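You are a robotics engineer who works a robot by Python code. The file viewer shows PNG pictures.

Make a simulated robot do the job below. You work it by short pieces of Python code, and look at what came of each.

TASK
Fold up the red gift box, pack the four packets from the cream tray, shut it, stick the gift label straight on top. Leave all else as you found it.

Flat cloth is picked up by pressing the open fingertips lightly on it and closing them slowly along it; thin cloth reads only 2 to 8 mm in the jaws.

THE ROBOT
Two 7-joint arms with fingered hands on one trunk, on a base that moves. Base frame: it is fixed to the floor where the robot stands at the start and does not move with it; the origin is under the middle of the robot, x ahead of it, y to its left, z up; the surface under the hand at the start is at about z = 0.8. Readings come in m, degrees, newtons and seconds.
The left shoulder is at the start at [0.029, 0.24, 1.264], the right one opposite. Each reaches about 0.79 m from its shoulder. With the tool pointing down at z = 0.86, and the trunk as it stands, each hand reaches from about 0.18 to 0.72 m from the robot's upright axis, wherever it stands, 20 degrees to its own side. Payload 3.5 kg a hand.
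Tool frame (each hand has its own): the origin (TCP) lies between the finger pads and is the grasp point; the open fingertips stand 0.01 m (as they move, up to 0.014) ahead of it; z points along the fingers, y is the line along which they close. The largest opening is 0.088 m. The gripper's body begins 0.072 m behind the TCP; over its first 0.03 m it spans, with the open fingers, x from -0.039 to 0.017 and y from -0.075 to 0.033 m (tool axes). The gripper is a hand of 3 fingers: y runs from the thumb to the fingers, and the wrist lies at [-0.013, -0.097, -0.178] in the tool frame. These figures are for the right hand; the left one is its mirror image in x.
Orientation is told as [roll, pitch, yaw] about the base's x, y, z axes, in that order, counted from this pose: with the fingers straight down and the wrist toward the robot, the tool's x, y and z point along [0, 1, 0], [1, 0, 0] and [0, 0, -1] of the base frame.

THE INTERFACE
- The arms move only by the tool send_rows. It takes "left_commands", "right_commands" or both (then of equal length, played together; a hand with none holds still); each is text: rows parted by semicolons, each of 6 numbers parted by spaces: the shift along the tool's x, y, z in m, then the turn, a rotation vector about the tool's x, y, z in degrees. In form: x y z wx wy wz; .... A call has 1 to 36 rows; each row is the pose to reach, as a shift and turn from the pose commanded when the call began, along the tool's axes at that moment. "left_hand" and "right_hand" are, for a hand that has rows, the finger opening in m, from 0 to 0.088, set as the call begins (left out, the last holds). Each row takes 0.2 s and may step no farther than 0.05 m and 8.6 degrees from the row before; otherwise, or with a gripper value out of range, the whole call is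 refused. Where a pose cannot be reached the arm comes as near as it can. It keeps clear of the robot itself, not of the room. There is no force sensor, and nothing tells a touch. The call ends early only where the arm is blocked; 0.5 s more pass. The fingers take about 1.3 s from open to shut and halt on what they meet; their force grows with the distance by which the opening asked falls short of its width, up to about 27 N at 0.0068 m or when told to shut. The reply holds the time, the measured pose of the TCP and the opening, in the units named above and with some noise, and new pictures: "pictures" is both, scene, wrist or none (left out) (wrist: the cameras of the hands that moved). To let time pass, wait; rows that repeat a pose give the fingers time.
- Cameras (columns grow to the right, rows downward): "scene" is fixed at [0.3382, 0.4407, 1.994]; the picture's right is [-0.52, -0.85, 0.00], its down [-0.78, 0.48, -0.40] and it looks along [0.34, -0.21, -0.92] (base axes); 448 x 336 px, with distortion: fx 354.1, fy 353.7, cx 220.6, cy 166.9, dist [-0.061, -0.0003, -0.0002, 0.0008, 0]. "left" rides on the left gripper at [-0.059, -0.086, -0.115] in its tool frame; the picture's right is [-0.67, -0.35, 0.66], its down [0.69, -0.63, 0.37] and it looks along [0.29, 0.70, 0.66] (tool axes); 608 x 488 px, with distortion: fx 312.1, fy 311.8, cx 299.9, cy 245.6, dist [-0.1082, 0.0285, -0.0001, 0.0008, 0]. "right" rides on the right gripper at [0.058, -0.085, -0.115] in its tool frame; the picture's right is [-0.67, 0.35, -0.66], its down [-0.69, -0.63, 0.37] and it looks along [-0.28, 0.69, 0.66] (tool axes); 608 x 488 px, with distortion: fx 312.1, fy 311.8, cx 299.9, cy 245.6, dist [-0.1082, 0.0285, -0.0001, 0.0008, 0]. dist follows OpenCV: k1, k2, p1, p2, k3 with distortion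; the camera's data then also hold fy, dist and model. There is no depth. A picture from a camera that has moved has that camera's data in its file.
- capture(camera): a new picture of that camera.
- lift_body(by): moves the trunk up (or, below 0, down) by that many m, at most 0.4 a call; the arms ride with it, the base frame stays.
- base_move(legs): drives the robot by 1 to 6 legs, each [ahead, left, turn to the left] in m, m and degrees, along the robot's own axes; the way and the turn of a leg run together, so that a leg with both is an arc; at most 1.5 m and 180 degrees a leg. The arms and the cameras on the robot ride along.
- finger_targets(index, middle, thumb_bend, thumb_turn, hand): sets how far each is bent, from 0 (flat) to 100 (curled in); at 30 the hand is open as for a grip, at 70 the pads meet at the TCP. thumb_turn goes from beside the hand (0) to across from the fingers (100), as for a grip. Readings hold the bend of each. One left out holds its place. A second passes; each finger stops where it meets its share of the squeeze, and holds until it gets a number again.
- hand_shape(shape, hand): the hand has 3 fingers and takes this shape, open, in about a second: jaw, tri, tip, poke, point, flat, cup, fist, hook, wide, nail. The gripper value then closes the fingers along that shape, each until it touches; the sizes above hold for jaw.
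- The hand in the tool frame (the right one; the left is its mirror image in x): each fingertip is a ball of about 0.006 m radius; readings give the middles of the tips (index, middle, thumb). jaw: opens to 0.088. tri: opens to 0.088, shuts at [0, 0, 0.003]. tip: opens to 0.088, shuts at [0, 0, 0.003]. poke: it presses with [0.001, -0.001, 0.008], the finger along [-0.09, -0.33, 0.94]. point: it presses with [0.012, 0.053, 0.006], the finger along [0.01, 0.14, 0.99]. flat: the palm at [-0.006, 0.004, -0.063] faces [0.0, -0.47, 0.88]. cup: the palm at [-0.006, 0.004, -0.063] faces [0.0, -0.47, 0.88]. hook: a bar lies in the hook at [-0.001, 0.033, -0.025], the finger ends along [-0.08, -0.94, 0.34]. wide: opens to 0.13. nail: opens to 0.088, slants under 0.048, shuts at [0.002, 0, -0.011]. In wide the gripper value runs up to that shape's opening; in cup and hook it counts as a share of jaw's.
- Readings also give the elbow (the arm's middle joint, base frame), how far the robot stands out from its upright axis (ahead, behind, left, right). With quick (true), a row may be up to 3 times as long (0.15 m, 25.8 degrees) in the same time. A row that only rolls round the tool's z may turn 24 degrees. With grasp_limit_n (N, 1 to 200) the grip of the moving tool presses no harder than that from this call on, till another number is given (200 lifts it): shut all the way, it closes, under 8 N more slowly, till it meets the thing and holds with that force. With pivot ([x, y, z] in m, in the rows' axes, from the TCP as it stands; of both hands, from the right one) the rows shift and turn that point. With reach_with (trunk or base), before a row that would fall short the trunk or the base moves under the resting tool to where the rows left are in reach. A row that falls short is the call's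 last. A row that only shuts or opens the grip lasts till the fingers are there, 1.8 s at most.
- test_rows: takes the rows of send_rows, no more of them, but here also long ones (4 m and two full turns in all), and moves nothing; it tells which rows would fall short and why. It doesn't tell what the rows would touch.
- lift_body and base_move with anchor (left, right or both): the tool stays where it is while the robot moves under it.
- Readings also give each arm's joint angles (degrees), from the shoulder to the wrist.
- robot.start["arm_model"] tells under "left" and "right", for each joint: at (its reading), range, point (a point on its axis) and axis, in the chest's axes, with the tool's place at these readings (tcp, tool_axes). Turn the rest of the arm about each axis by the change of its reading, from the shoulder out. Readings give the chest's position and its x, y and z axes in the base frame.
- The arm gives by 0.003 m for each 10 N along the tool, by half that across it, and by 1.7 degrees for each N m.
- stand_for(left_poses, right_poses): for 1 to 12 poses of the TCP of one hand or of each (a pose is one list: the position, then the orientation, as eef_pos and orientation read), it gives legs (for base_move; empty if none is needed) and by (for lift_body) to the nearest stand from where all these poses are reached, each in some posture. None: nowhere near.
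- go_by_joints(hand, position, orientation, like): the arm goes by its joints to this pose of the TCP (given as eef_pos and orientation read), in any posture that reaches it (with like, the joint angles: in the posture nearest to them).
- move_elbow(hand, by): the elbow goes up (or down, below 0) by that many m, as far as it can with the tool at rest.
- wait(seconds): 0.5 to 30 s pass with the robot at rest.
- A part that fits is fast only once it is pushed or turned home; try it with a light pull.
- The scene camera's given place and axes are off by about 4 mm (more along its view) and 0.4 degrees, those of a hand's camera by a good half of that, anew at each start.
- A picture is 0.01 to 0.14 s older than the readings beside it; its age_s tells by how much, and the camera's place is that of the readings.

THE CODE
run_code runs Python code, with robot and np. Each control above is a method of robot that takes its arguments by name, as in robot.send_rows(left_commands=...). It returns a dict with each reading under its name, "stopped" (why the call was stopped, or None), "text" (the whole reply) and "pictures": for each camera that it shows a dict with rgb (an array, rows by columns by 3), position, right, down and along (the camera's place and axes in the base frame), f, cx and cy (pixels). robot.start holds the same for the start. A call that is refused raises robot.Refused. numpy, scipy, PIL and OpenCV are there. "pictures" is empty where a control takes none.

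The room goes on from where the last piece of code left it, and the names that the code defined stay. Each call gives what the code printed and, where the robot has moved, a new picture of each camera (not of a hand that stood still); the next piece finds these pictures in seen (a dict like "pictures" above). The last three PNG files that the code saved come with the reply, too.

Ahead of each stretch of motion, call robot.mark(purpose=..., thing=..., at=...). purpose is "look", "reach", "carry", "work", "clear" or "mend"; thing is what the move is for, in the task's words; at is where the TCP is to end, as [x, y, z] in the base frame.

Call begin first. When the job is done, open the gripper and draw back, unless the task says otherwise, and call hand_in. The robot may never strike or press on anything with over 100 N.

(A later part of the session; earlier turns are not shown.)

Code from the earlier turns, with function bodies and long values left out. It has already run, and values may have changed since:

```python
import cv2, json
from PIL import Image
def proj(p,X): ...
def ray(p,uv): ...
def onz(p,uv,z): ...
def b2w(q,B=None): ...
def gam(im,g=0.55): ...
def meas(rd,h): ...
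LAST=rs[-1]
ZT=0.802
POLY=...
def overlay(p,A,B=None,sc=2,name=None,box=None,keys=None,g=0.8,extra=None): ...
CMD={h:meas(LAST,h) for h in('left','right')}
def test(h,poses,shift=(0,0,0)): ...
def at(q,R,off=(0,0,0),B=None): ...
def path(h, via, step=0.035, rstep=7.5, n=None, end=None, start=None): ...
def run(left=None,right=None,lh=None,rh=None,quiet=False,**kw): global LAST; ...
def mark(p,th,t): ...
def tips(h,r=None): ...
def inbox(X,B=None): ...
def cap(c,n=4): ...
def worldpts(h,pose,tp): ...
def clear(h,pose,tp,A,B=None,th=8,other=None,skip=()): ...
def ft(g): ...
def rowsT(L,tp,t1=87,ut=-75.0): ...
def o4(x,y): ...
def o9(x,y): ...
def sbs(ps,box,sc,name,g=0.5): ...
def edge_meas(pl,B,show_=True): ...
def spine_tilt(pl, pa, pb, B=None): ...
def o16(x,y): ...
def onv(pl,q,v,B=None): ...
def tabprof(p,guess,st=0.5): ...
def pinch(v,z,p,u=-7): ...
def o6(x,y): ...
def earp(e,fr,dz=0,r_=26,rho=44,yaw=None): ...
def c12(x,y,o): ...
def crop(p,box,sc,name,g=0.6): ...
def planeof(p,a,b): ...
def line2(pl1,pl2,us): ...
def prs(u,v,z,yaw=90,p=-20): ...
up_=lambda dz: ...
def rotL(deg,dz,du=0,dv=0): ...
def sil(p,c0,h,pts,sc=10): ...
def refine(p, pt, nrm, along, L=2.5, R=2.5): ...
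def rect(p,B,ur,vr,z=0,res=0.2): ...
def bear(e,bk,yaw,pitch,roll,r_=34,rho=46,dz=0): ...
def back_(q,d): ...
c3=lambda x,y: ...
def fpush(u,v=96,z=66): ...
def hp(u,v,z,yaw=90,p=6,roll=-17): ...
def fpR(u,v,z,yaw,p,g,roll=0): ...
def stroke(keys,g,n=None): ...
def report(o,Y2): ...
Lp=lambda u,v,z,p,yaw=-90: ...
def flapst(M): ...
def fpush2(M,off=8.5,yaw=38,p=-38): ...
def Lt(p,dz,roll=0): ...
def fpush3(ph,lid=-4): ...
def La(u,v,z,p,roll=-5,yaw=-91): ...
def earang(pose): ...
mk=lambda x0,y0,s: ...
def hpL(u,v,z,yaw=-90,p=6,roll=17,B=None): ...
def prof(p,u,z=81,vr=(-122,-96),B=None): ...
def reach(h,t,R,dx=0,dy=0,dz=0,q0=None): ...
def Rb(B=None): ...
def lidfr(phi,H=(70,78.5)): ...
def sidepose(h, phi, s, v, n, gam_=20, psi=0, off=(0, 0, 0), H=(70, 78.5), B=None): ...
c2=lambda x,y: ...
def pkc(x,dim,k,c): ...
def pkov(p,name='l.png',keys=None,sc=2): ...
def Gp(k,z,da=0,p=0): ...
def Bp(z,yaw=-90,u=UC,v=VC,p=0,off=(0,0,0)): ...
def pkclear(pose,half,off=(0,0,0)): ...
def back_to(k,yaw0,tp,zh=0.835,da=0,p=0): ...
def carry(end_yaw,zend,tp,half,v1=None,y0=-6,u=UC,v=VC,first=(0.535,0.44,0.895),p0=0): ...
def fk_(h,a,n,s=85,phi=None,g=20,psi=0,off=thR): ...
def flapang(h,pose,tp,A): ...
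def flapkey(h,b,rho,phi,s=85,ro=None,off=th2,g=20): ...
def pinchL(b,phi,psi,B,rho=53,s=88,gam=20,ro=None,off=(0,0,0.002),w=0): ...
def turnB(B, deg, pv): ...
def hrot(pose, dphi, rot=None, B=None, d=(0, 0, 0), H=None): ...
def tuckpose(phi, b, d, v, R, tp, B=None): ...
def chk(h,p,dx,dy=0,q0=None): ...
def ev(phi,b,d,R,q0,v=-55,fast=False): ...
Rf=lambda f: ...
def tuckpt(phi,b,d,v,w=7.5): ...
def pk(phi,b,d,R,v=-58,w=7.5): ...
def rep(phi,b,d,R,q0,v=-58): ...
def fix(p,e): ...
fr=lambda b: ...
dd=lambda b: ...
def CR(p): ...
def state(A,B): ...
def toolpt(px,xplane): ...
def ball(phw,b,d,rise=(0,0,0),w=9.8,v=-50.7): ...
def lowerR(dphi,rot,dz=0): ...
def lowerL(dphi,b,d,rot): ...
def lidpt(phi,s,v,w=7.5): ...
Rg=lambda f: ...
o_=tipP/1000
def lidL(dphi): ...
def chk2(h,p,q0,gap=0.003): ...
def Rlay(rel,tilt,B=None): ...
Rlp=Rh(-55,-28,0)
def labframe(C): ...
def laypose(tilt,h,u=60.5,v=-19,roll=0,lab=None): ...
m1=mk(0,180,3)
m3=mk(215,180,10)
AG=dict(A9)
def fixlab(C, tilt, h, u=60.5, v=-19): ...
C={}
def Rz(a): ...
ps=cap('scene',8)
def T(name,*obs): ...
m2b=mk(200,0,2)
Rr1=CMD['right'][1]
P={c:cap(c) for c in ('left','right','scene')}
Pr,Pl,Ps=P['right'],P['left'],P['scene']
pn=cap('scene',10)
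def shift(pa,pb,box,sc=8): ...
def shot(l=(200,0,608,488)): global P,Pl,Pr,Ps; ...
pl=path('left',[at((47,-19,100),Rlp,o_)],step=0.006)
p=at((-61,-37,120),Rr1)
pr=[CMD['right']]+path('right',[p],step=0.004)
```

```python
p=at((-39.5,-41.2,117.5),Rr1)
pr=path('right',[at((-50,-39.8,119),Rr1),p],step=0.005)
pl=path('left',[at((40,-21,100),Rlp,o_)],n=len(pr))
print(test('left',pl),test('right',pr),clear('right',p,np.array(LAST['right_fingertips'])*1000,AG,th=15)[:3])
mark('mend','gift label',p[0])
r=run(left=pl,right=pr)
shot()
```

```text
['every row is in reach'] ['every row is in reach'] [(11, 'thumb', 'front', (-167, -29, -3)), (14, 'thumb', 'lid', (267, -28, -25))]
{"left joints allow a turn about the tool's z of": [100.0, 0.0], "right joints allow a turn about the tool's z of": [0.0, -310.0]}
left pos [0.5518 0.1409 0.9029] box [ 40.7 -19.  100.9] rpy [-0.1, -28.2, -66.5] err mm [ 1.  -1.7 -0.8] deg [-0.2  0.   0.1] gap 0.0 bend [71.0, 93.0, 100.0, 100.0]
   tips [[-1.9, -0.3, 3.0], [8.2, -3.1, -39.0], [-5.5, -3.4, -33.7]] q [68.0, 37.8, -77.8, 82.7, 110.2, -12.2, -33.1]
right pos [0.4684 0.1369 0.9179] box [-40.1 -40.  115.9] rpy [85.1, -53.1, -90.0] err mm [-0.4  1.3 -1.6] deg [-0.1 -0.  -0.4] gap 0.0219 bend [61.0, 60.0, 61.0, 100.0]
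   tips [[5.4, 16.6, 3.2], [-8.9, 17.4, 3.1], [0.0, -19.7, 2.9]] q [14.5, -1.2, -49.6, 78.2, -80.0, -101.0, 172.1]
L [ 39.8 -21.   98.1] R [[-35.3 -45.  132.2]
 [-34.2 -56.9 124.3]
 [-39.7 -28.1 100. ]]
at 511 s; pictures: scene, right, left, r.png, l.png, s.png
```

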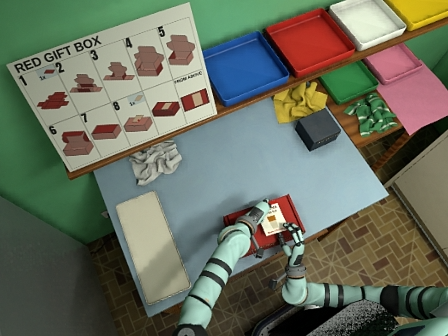

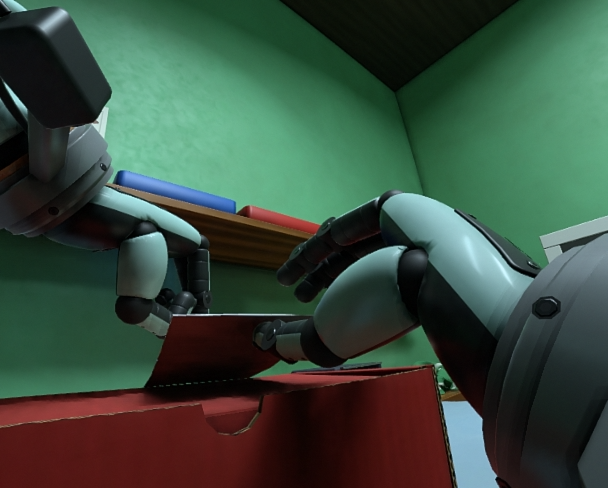

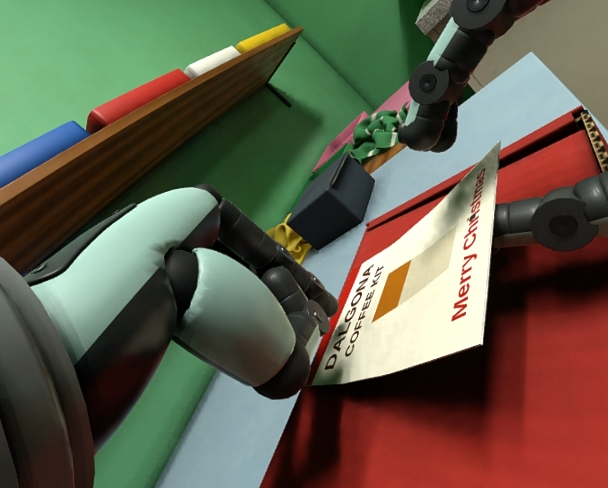

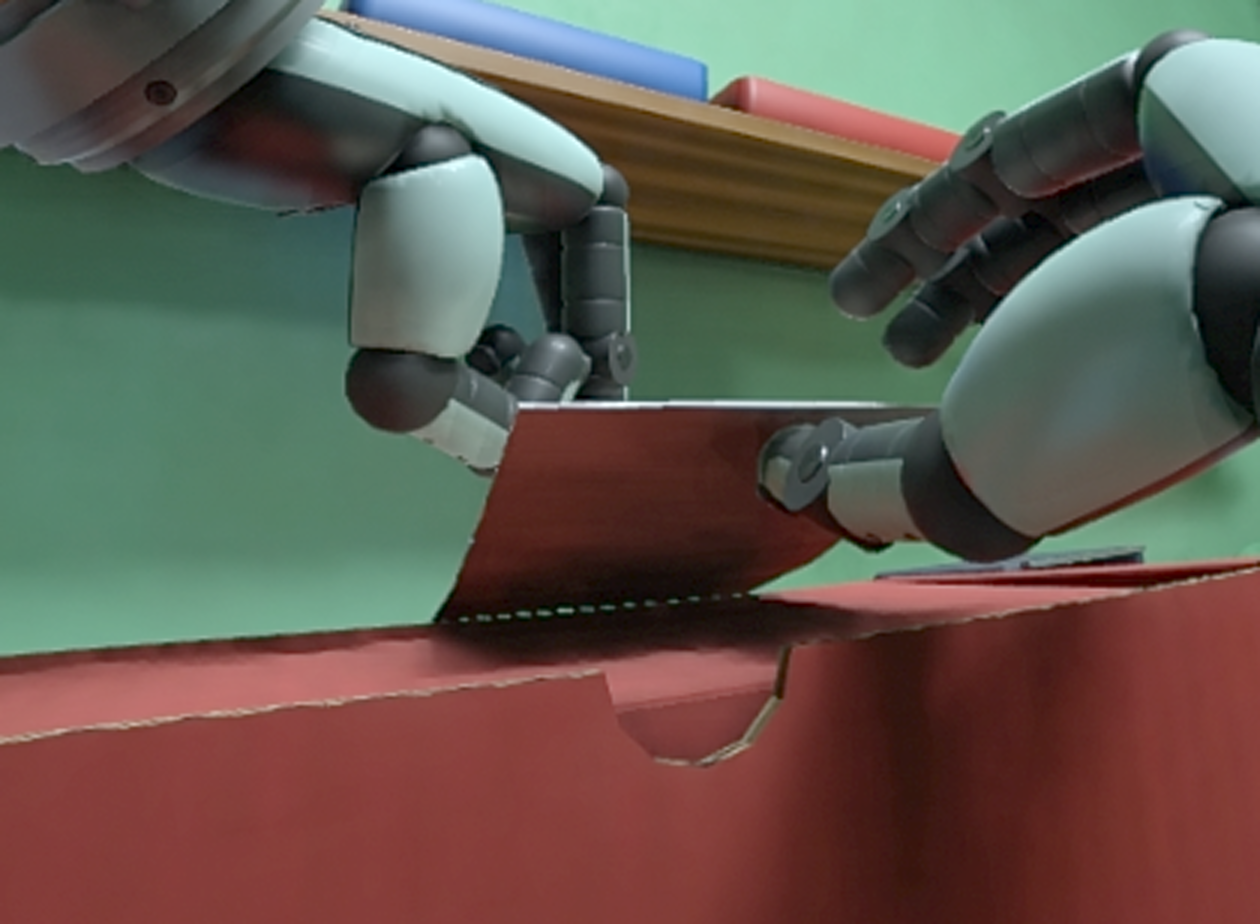

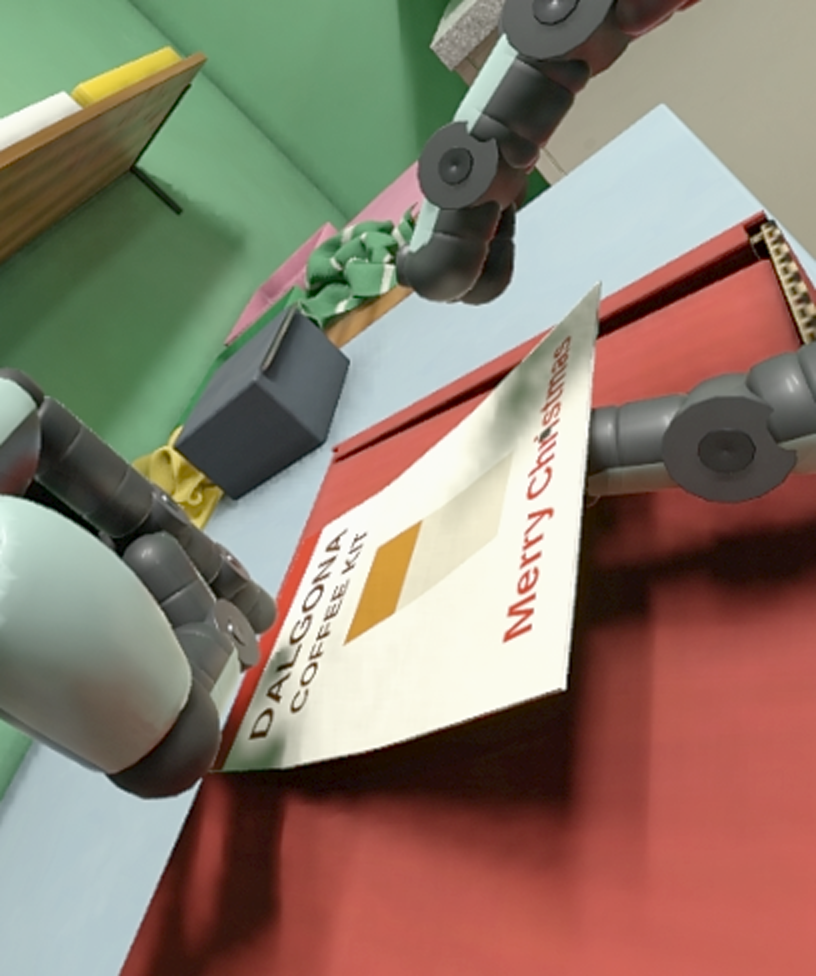

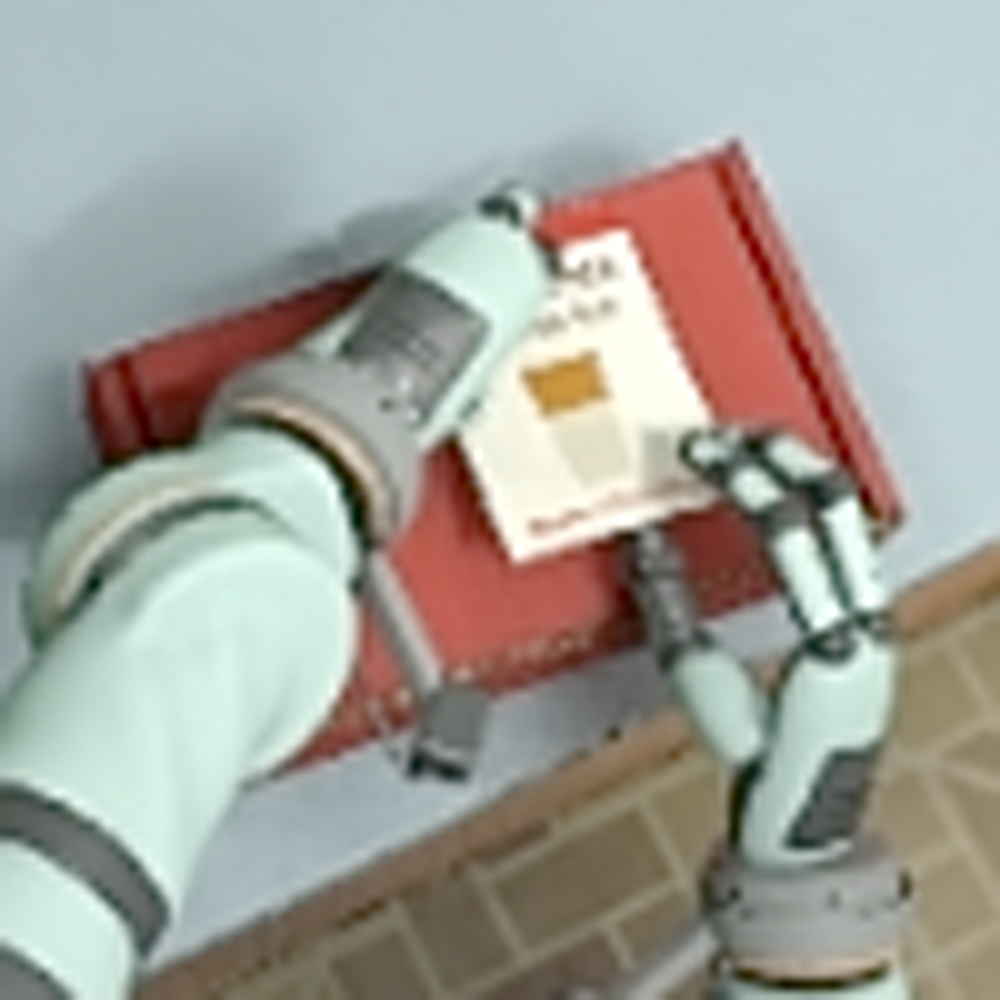

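```python
C['FL']=T('FL',(Pr,m1(518,404)),(Ps,m3(517,563)),(Pl,m2b(566,690)))
T('FL2',(Ps,m3(517,563)),(Pl,m2b(566,690)))
print('FR',[inbox(onz(Pl,m2b(601,283),ZT+z/1000)) for z in (104,107,110)])
print('BL on lid',inbox(onz(Pl,m2b(207,771),ZT+0.079)),'BR',inbox(onz(Pl,m2b(305,540),ZT+0.079)))
print('stripeL',inbox(onz(Pl,m2b(221,770),ZT+0.0795)),'stripeR',inbox(onz(Pl,m2b(324,526),ZT+0.0795)),inbox(onz(Ps,m3(626,228),ZT+0.0795)))
crop(Pl,(290,200,400,410),5,'l.png',g=0.55)
overlay(Pl,AG,None,2,'r.png',g=0.6,keys=['lid'])
```

```text
FL [-43.9  15.7 108.8] [np.float64(3.9), np.float64(0.0), np.float64(7.7)]
FL2 [-43.3  15.9 107.2] [np.float64(0.2), np.float64(3.7)]
FR [array([[-45.3, -66.8, 104. ]]), array([[-46.9, -60.6, 107. ]]), array([[-48.4, -54.5, 110. ]])]
BL on lid [[63.6 10.8 79. ]] BR [[ 60.7 -64.5  79. ]]
stripeL [[57.  10.7 79.5]] stripeR [[ 52.5 -66.7  79.5]] [[ 52.  -66.5  79.5]]
at 511 s; pictures: l.png, r.png
```

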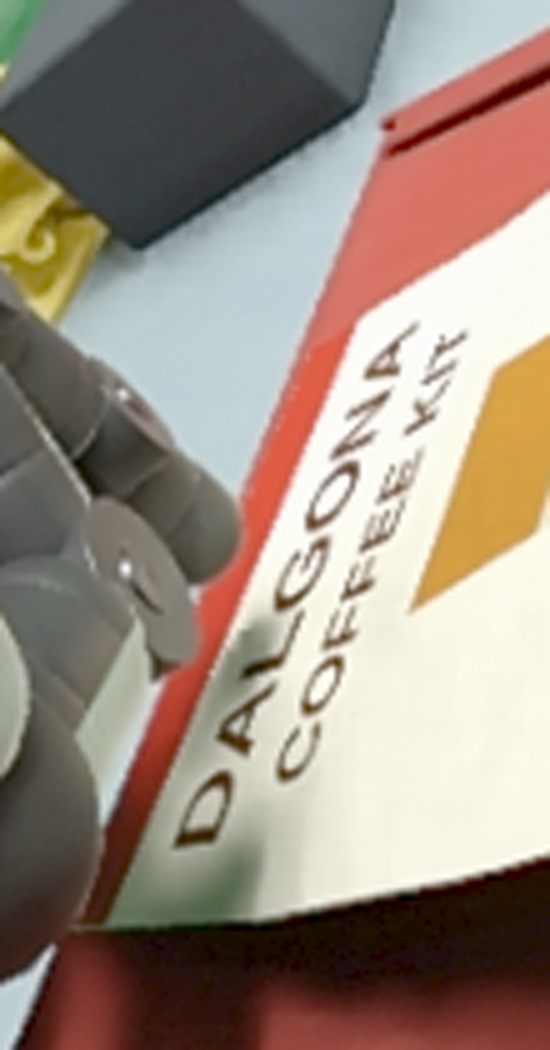

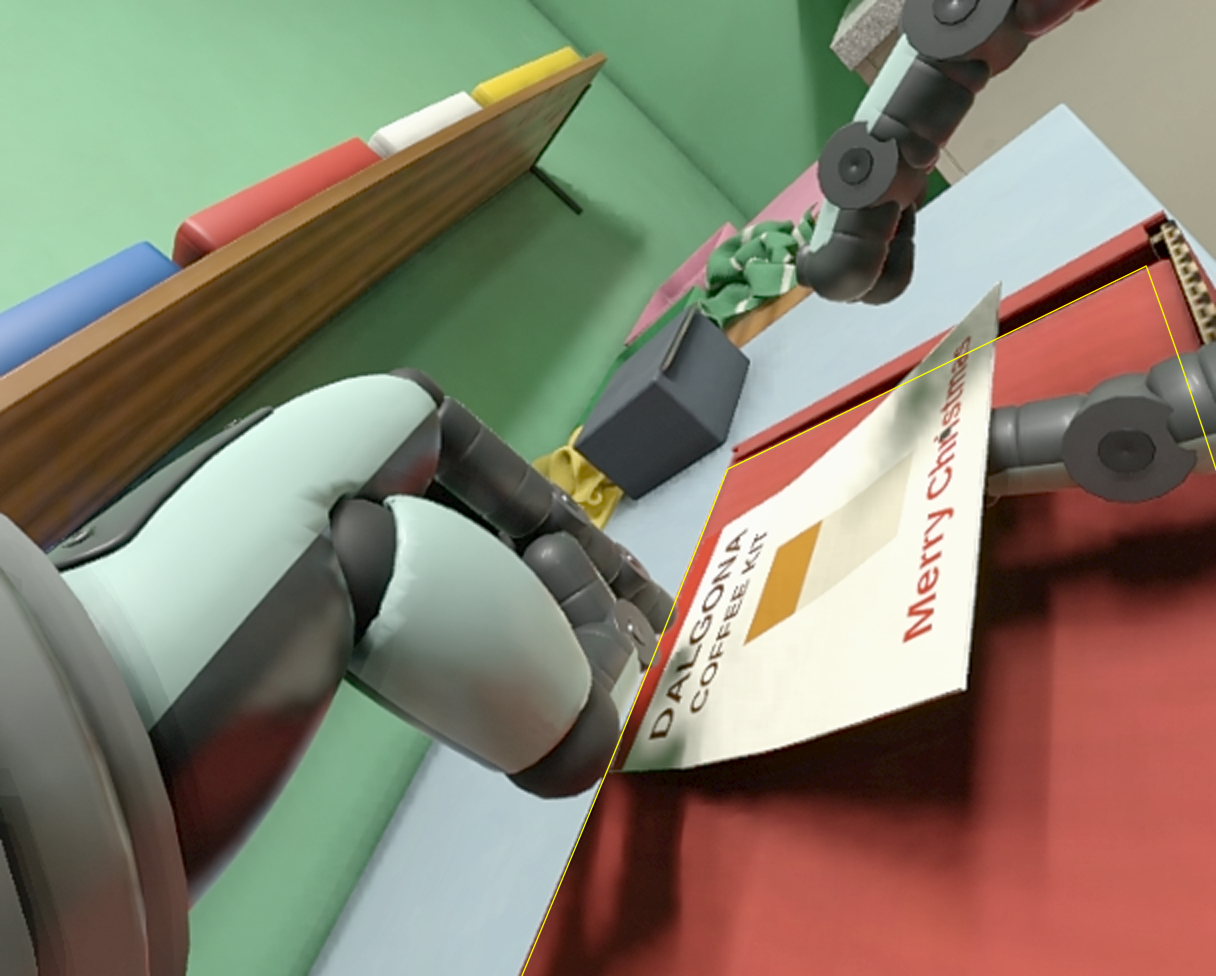

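```python
t0,Rr1=CMD['right'];th=t0+Rr1@np.array([0,-0.0197,0.003])
M=Rz(2.7);p=(th+M@(t0-th)+Rb()@np.array([-0.001,0.002,0.0005]),M@Rr1)
pr=path('right',[p],n=3)
print(test('right',pr),inbox(p[0]))
mark('mend','gift label',p[0])
r=run(right=pr)
shot()
```

```text
['every row is in reach'] [-39.9 -39.2 118. ]
{"right joints allow a turn about the tool's z of": [0.0, -310.0]}
right pos [0.469  0.1388 0.9192] box [-39.9 -38.  117.2] rpy [85.2, -52.8, -87.2] err mm [ 0.3  1.1 -0.8] deg [ 0.2 -0.1 -0.2] gap 0.0249 bend [61.0, 60.0, 57.0, 100.0]
   tips [[5.4, 16.6, 3.2], [-8.9, 17.4, 3.1], [-0.7, -18.6, 2.0]] q [14.6, 0.6, -50.6, 80.0, -79.8, -98.7, 171.8]
L [ 39.6 -20.9  98.3] R [[-34.9 -42.9 133.5]
 [-33.1 -54.7 125.5]
 [-40.7 -27.3 101.9]]
at 512 s; pictures: scene, right, r.png, l.png, s.png
```

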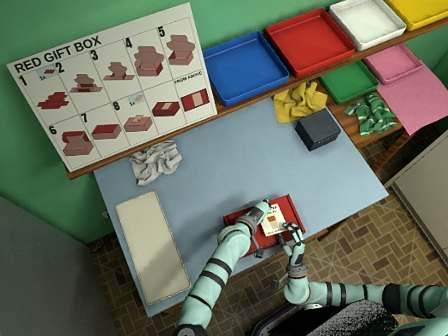

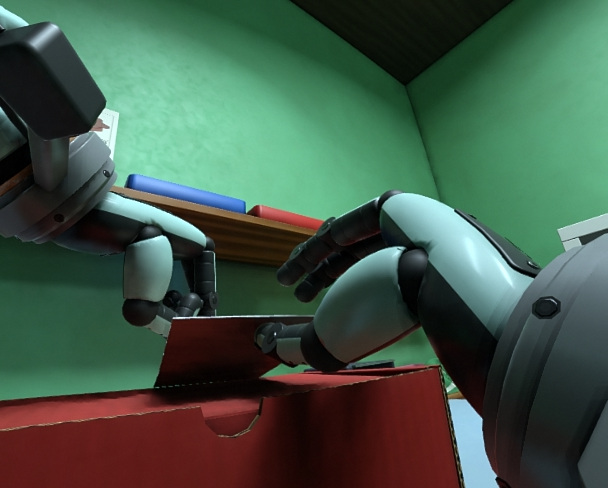

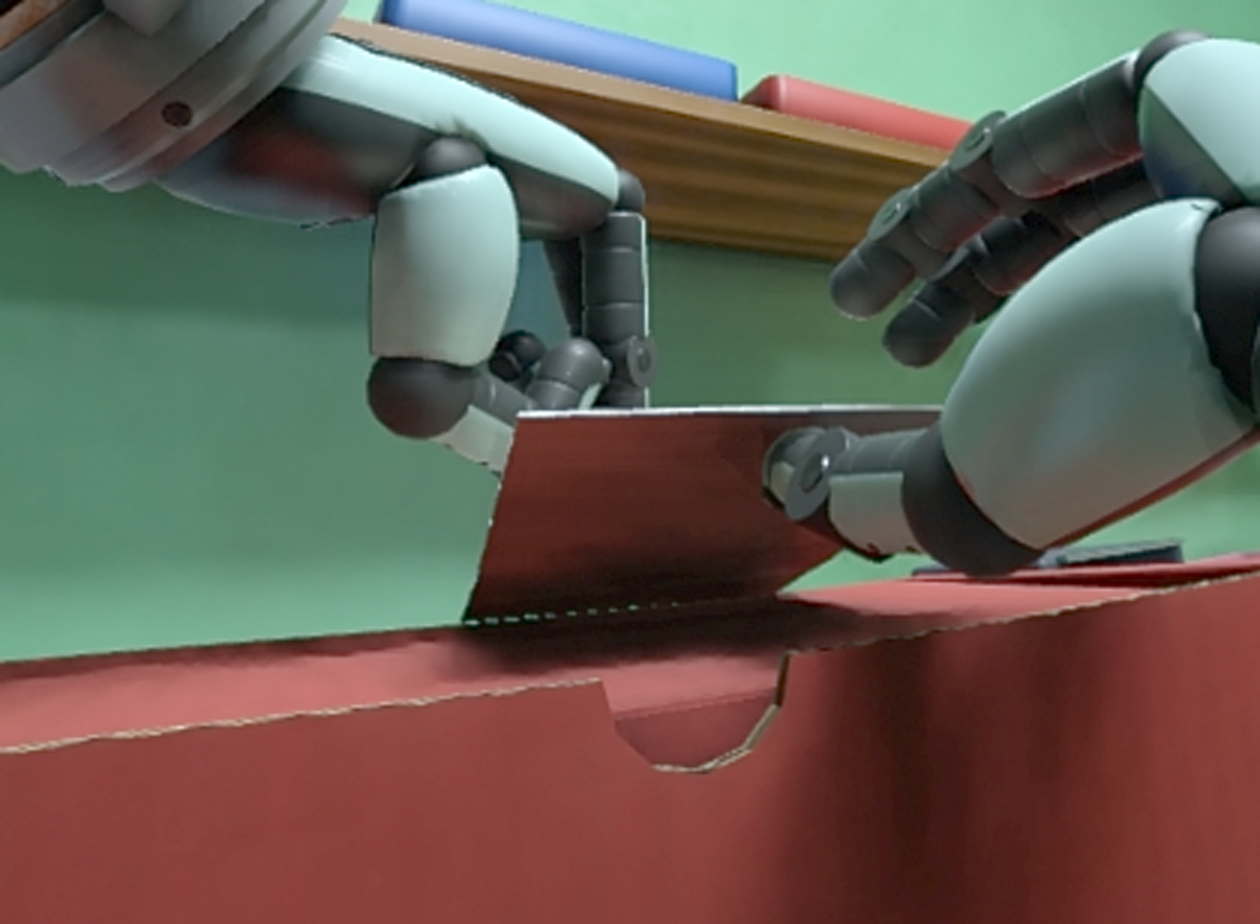

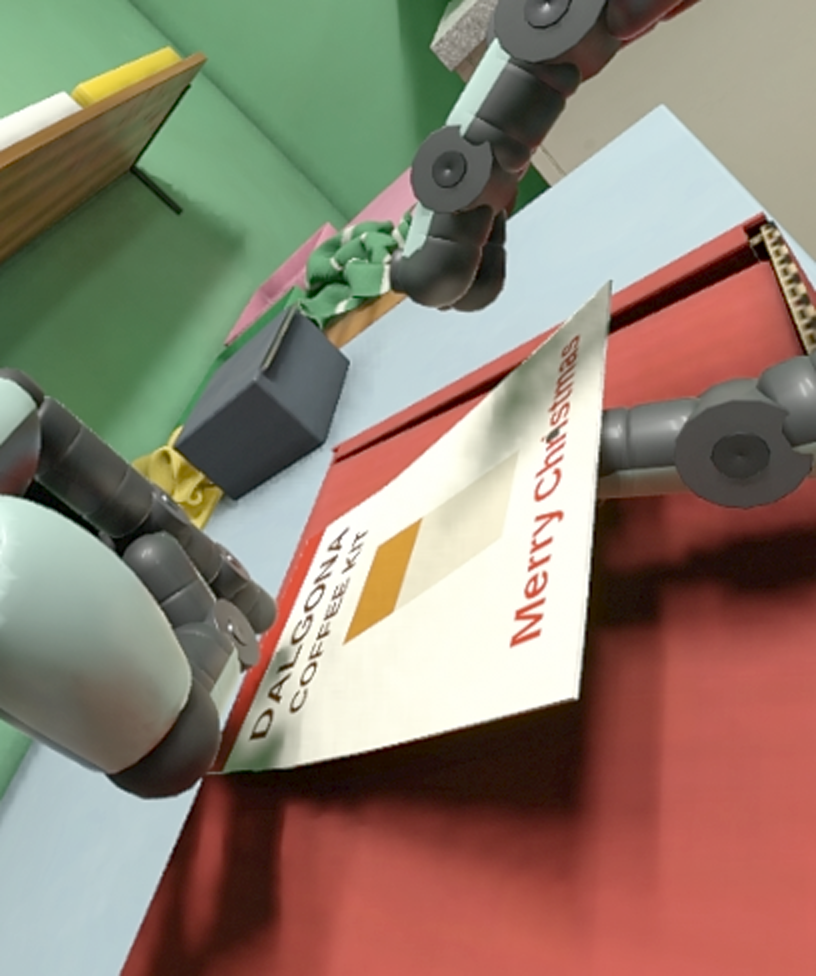

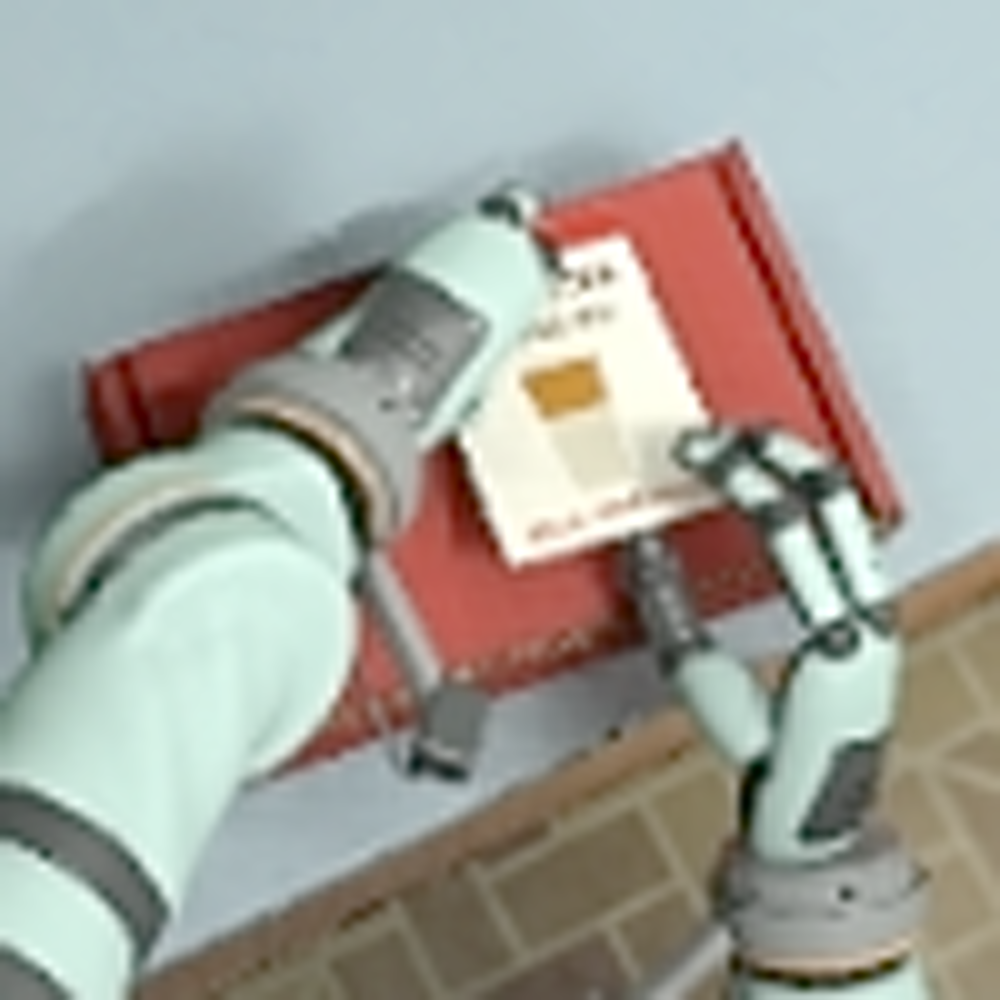

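```python
def onplane(p,uv,A,B):
    d=ray(p,uv)[0];n=np.cross(B-A,[0,0,1.]);c=p['position'];return c+d*((A-c)@n/(d@n))
C['FL']=T('FL',(Ps,m3(514,567)),(Pl,m2b(578,700)))
C['BL']=onz(Pl,m2b(207,773),ZT+0.079)[0];print(inbox(C['BL']))
g=Pl['rgb'].astype(float)[:,:,1]
for x in range(312,490,10):
    col=g[335:400,x];i=np.argmin(np.diff(col));w=np.maximum(-np.diff(col)[max(i-2,0):i+3],0);y=335.5+(np.arange(max(i-2,0),max(i-2,0)+len(w))*w).sum()/w.sum()
    print(x,round(y,1),inbox(onplane(Pl,(x,y),C['FL'],C['BL'])))
```

```text
FL [-44.2  17.  106.8] [np.float64(0.2), np.float64(2.6)]
[63.4 11.4 79. ]
312 360.9 [ 23.2  13.5 103.6]
322 384.6 [42.2 12.5 83.2]
332 364.5 [ 14.2  13.9 101. ]
342 383.5 [25.2 13.4 86.1]
352 340.0 [-10.4  15.2 114.4]
362 379.2 [ 9.1 14.2 90.8]
372 377.4 [ 2.5 14.5 92.6]
382 375.2 [-3.5 14.9 94.4]
392 372.8 [-9.1 15.2 96.1]
402 370.4 [-14.1  15.4  97.6]
412 367.9 [-18.7  15.7  99.1]
422 365.1 [-23.   15.9 100.5]
432 362.7 [-26.8  16.1 101.6]
442 360.2 [-30.4  16.3 102.7]
452 357.4 [-33.7  16.4 103.8]
462 355.0 [-36.7  16.6 104.7]
472 352.3 [-39.5  16.8 105.5]
482 349.6 [-42.2  16.9 106.4]
at 512 s; pictures: none, as the robot has not moved
```

```python
via=[at((29.5,-26.5,94.5),Rlp,o_),at((29,-26,92.5),Rlp,o_),at((27.5,-22.0,88),Rlp,o_)]
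pp=path('left',via[:1],step=0.006)+[via[1]]+path('left',via[2:],step=0.002,start=via[1])
print(len(pp),test('left',pp))
oth=worldpts('right',meas(LAST,'right'),np.array(LAST['right_fingertips'])*1000)
print(clear('left',at((10,-22,82),Rlp,o_),np.array(LAST['left_fingertips'])*1000,AG,th=15,other=oth,skip=tuple(POLY)))
mark('work','gift label',via[-1][0])
r=run(left=pp)
shot()
```

```text
8 ['every row is in reach']
[]
{"left joints allow a turn about the tool's z of": [220.0, 0.0]}
left pos [0.5407 0.1415 0.8892] box [ 29.7 -20.7  87.2] rpy [-0.2, -28.2, -66.5] err mm [ 2.3 -2.7 -2.5] deg [-0.3  0.1  0. ] gap 0.0 bend [71.0, 93.0, 100.0, 100.0]
   tips [[-1.9, -0.3, 3.0], [8.2, -3.1, -39.0], [-5.5, -3.4, -33.7]] q [67.9, 38.4, -80.5, 84.5, 107.3, -8.8, -31.4]
L [ 28.8 -22.7  84.4] R [[-34.9 -42.9 133.4]
 [-33.2 -54.7 125.4]
 [-39.6 -25.9 100.5]]
at 514 s; pictures: scene, left, r.png, l.png, s.png
```

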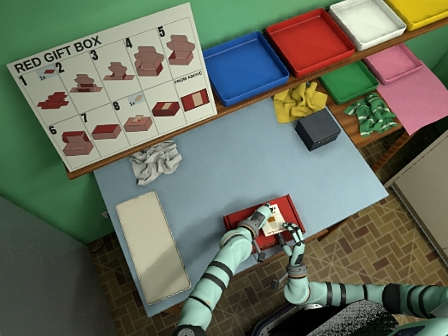

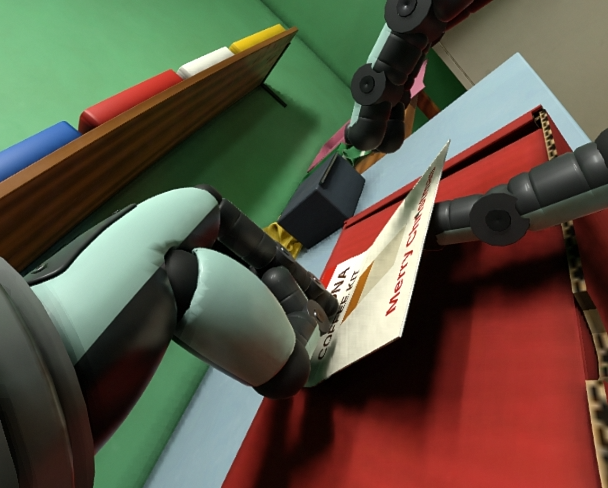

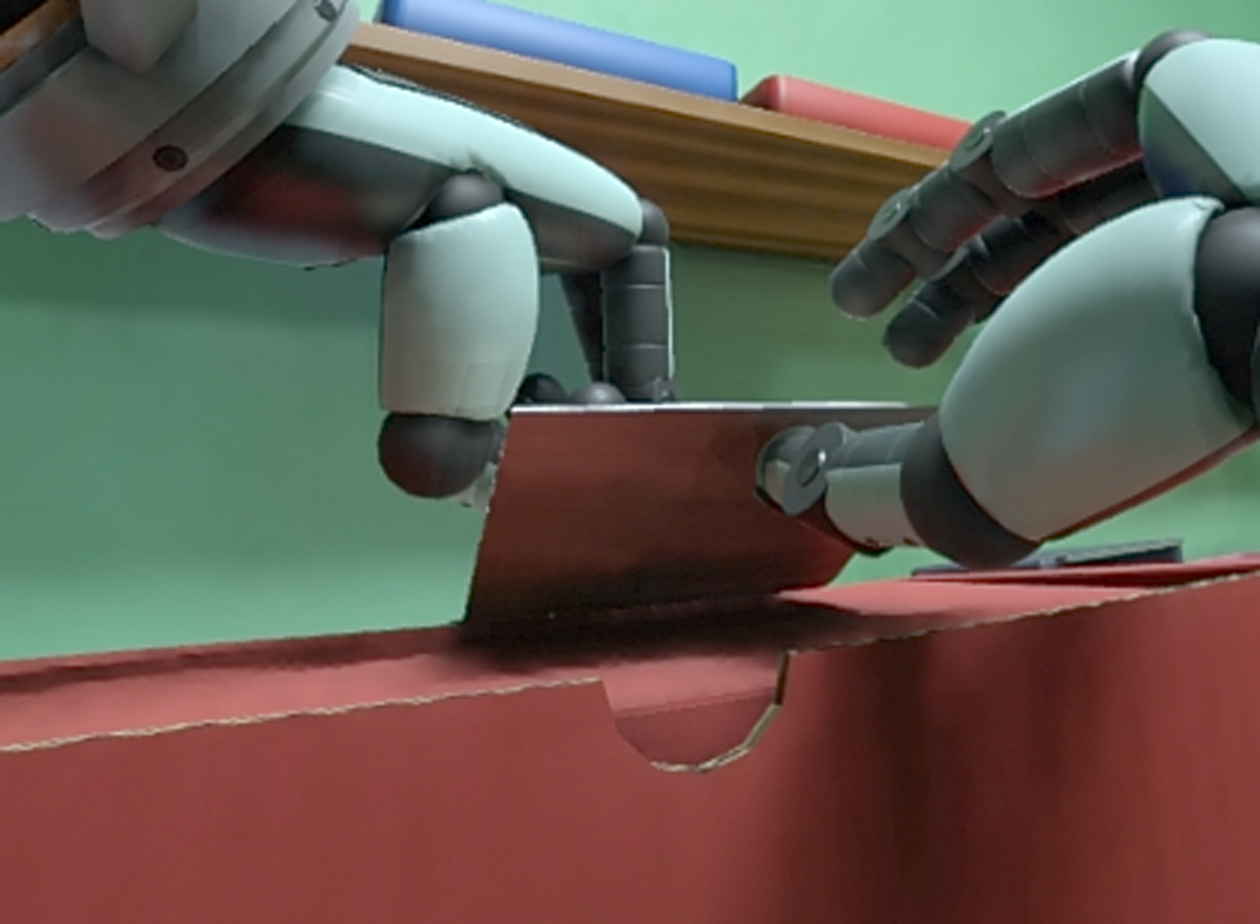

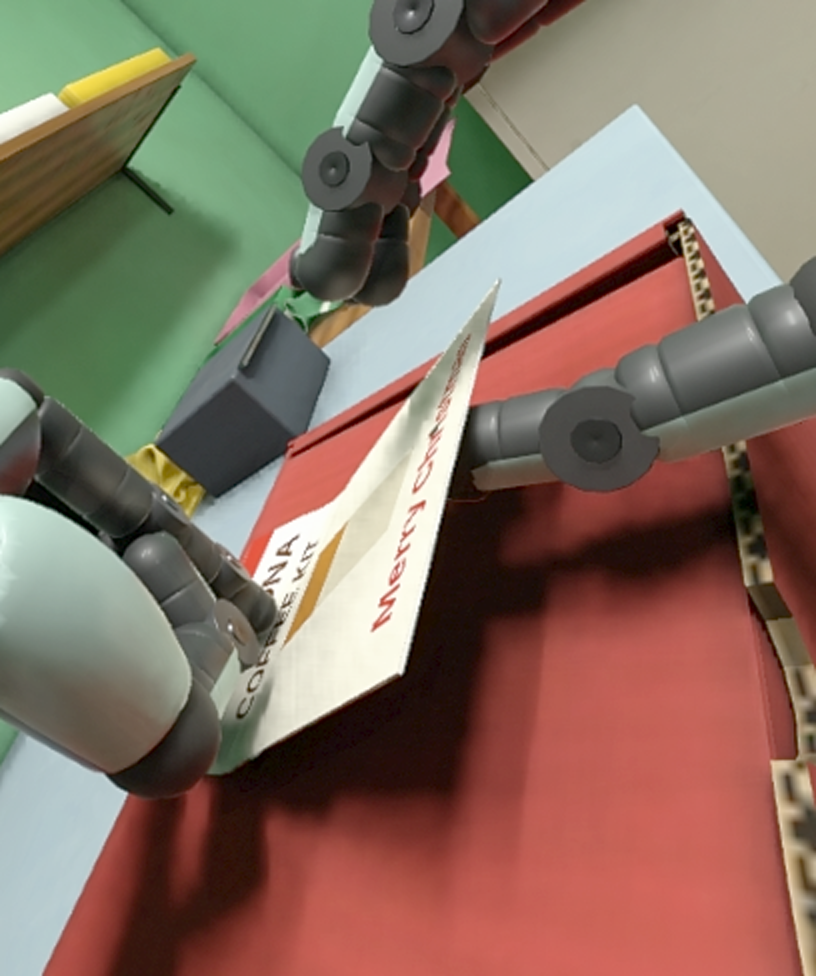

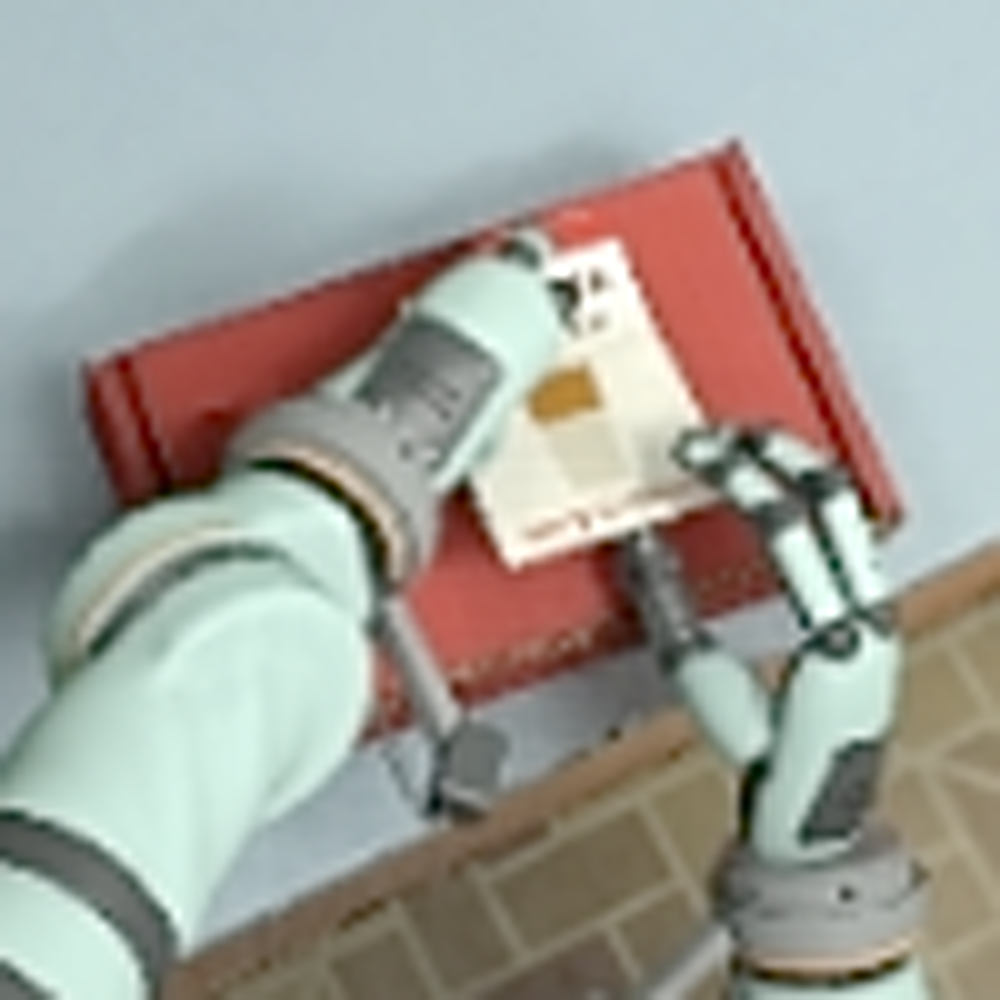

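```python
C['FL']=T('FL',(Ps,m3(513,567)),(Pl,m2b(403,675)))
print('stripeR',inbox(onz(Pl,m2b(273,530),ZT+0.0793)),inbox(onz(Ps,m3(616,236),ZT+0.0793)))
print('right kink',inbox(onz(Pl,m2b(333,503),ZT+0.079)),'left low',inbox(onz(Pl,m2b(212,774),ZT+0.079)))
print('FR',[inbox(onz(Pl,m2b(499,280),ZT+z/1000)) for z in (105,107,109)])
p10=cap('scene',12)
# rectified top view of the lid plane
def rect(p,z=78.5,u=(-90,85),v=(-130,130),sc=4,g=0.8,name='s.png',marks=True):
    U,V=np.meshgrid(np.arange(u[1],u[0],-1/sc),np.arange(v[1],v[0],-1/sc),indexing='ij')
    X=b2w(np.stack([U/1000,V/1000,ZT+z/1000+0*U],-1).reshape(-1,3))
    uv=proj(p,X).reshape(U.shape+(2,)).astype(np.float32)
    im=cv2.remap(gam(p['rgb'],g),uv[...,0],uv[...,1],cv2.INTER_CUBIC)
    if marks:
        for uu in range(-80,81,20):
            for vv in range(-120,121,20):
                cv2.circle(im,(int((v[1]-vv)*sc),int((u[1]-uu)*sc)),3 if (uu==0 and vv==0) else 1,(0,255,255),-1)
    if name: Image.fromarray(im).save(name)
    return im
_=rect(p10);_=rect(Pl,name='l.png')
```

```text
FL [-44.6  17.3 108. ] [np.float64(0.0), np.float64(0.6)]
stripeR [[ 48.7 -62.3  79.3]] [[ 50.6 -62.3  79.3]]
right kink [[ 23.4 -62.5  79. ]] left low [[30.3 14.1 79. ]]
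FR [array([[-44.7, -67.6, 105. ]]), array([[-46.6, -62.5, 107. ]]), array([[-48.4, -57.4, 109. ]])]
at 514 s; pictures: s.png, l.png
```

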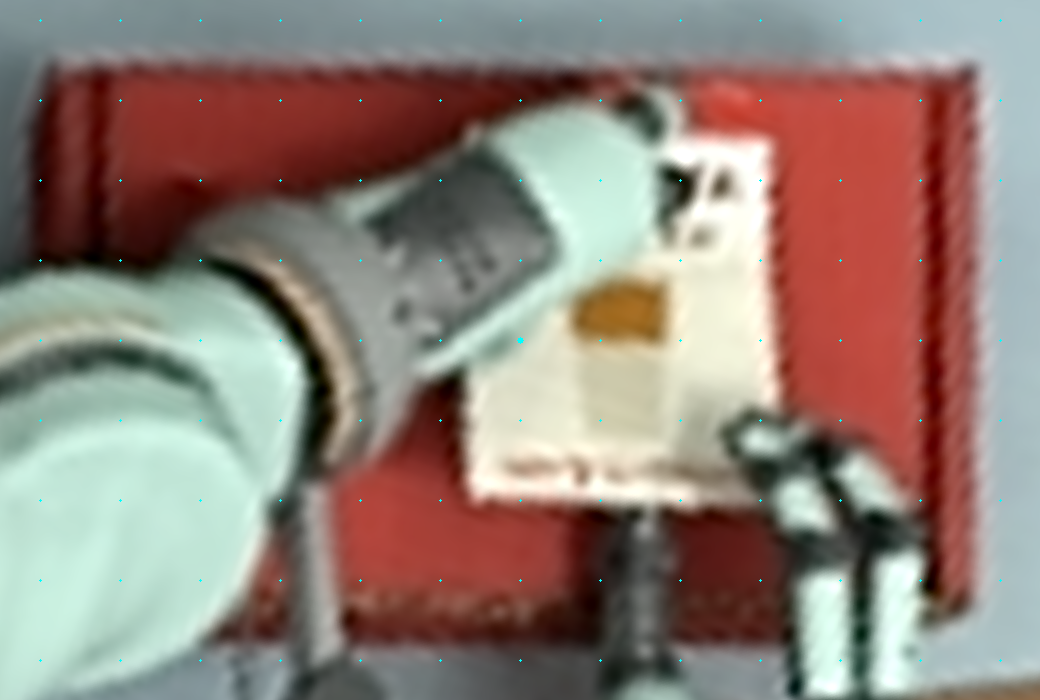

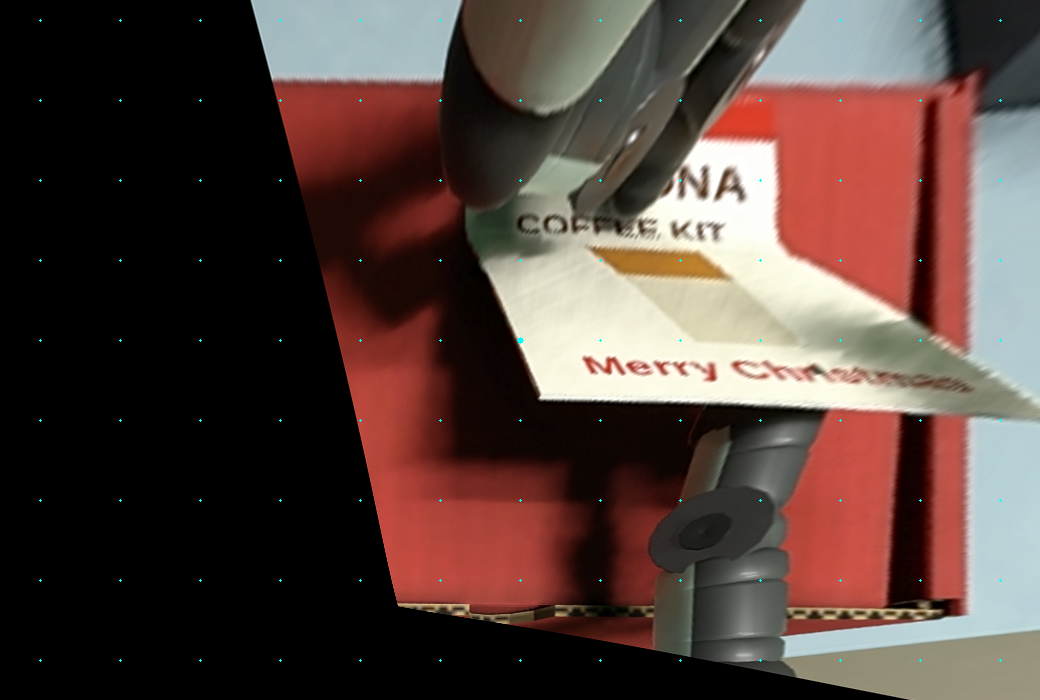

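```python
p=at((27.5,-21.3,83),Rlp,o_)
pp=path('left',[p],n=3)+[p]*3
mark('work','gift label',p[0])
r=run(left=pp)
shot()
_=rect(Pl,name='l2.png')
```

```text
{"left joints allow a turn about the tool's z of": [220.0, 0.0]}
left pos [0.5407 0.1434 0.8871] box [ 29.3 -18.8  85.1] rpy [-0.2, -28.2, -66.5] err mm [ 2.2 -1.5  0.4] deg [-0.3  0.1  0. ] gap 0.0 bend [71.0, 93.0, 100.0, 100.0]
   tips [[-2.3, 0.4, 2.8], [8.2, -3.1, -39.0], [-5.5, -3.4, -33.7]] q [66.5, 38.1, -79.2, 84.1, 107.5, -9.6, -32.7]
L [ 28.4 -21.5  82.8] R [[-35.1 -42.9 133.5]
 [-33.4 -54.7 125.5]
 [-39.8 -26.  100.6]]
at 515 s; pictures: scene, left, l.png, s.png, l2.png
```

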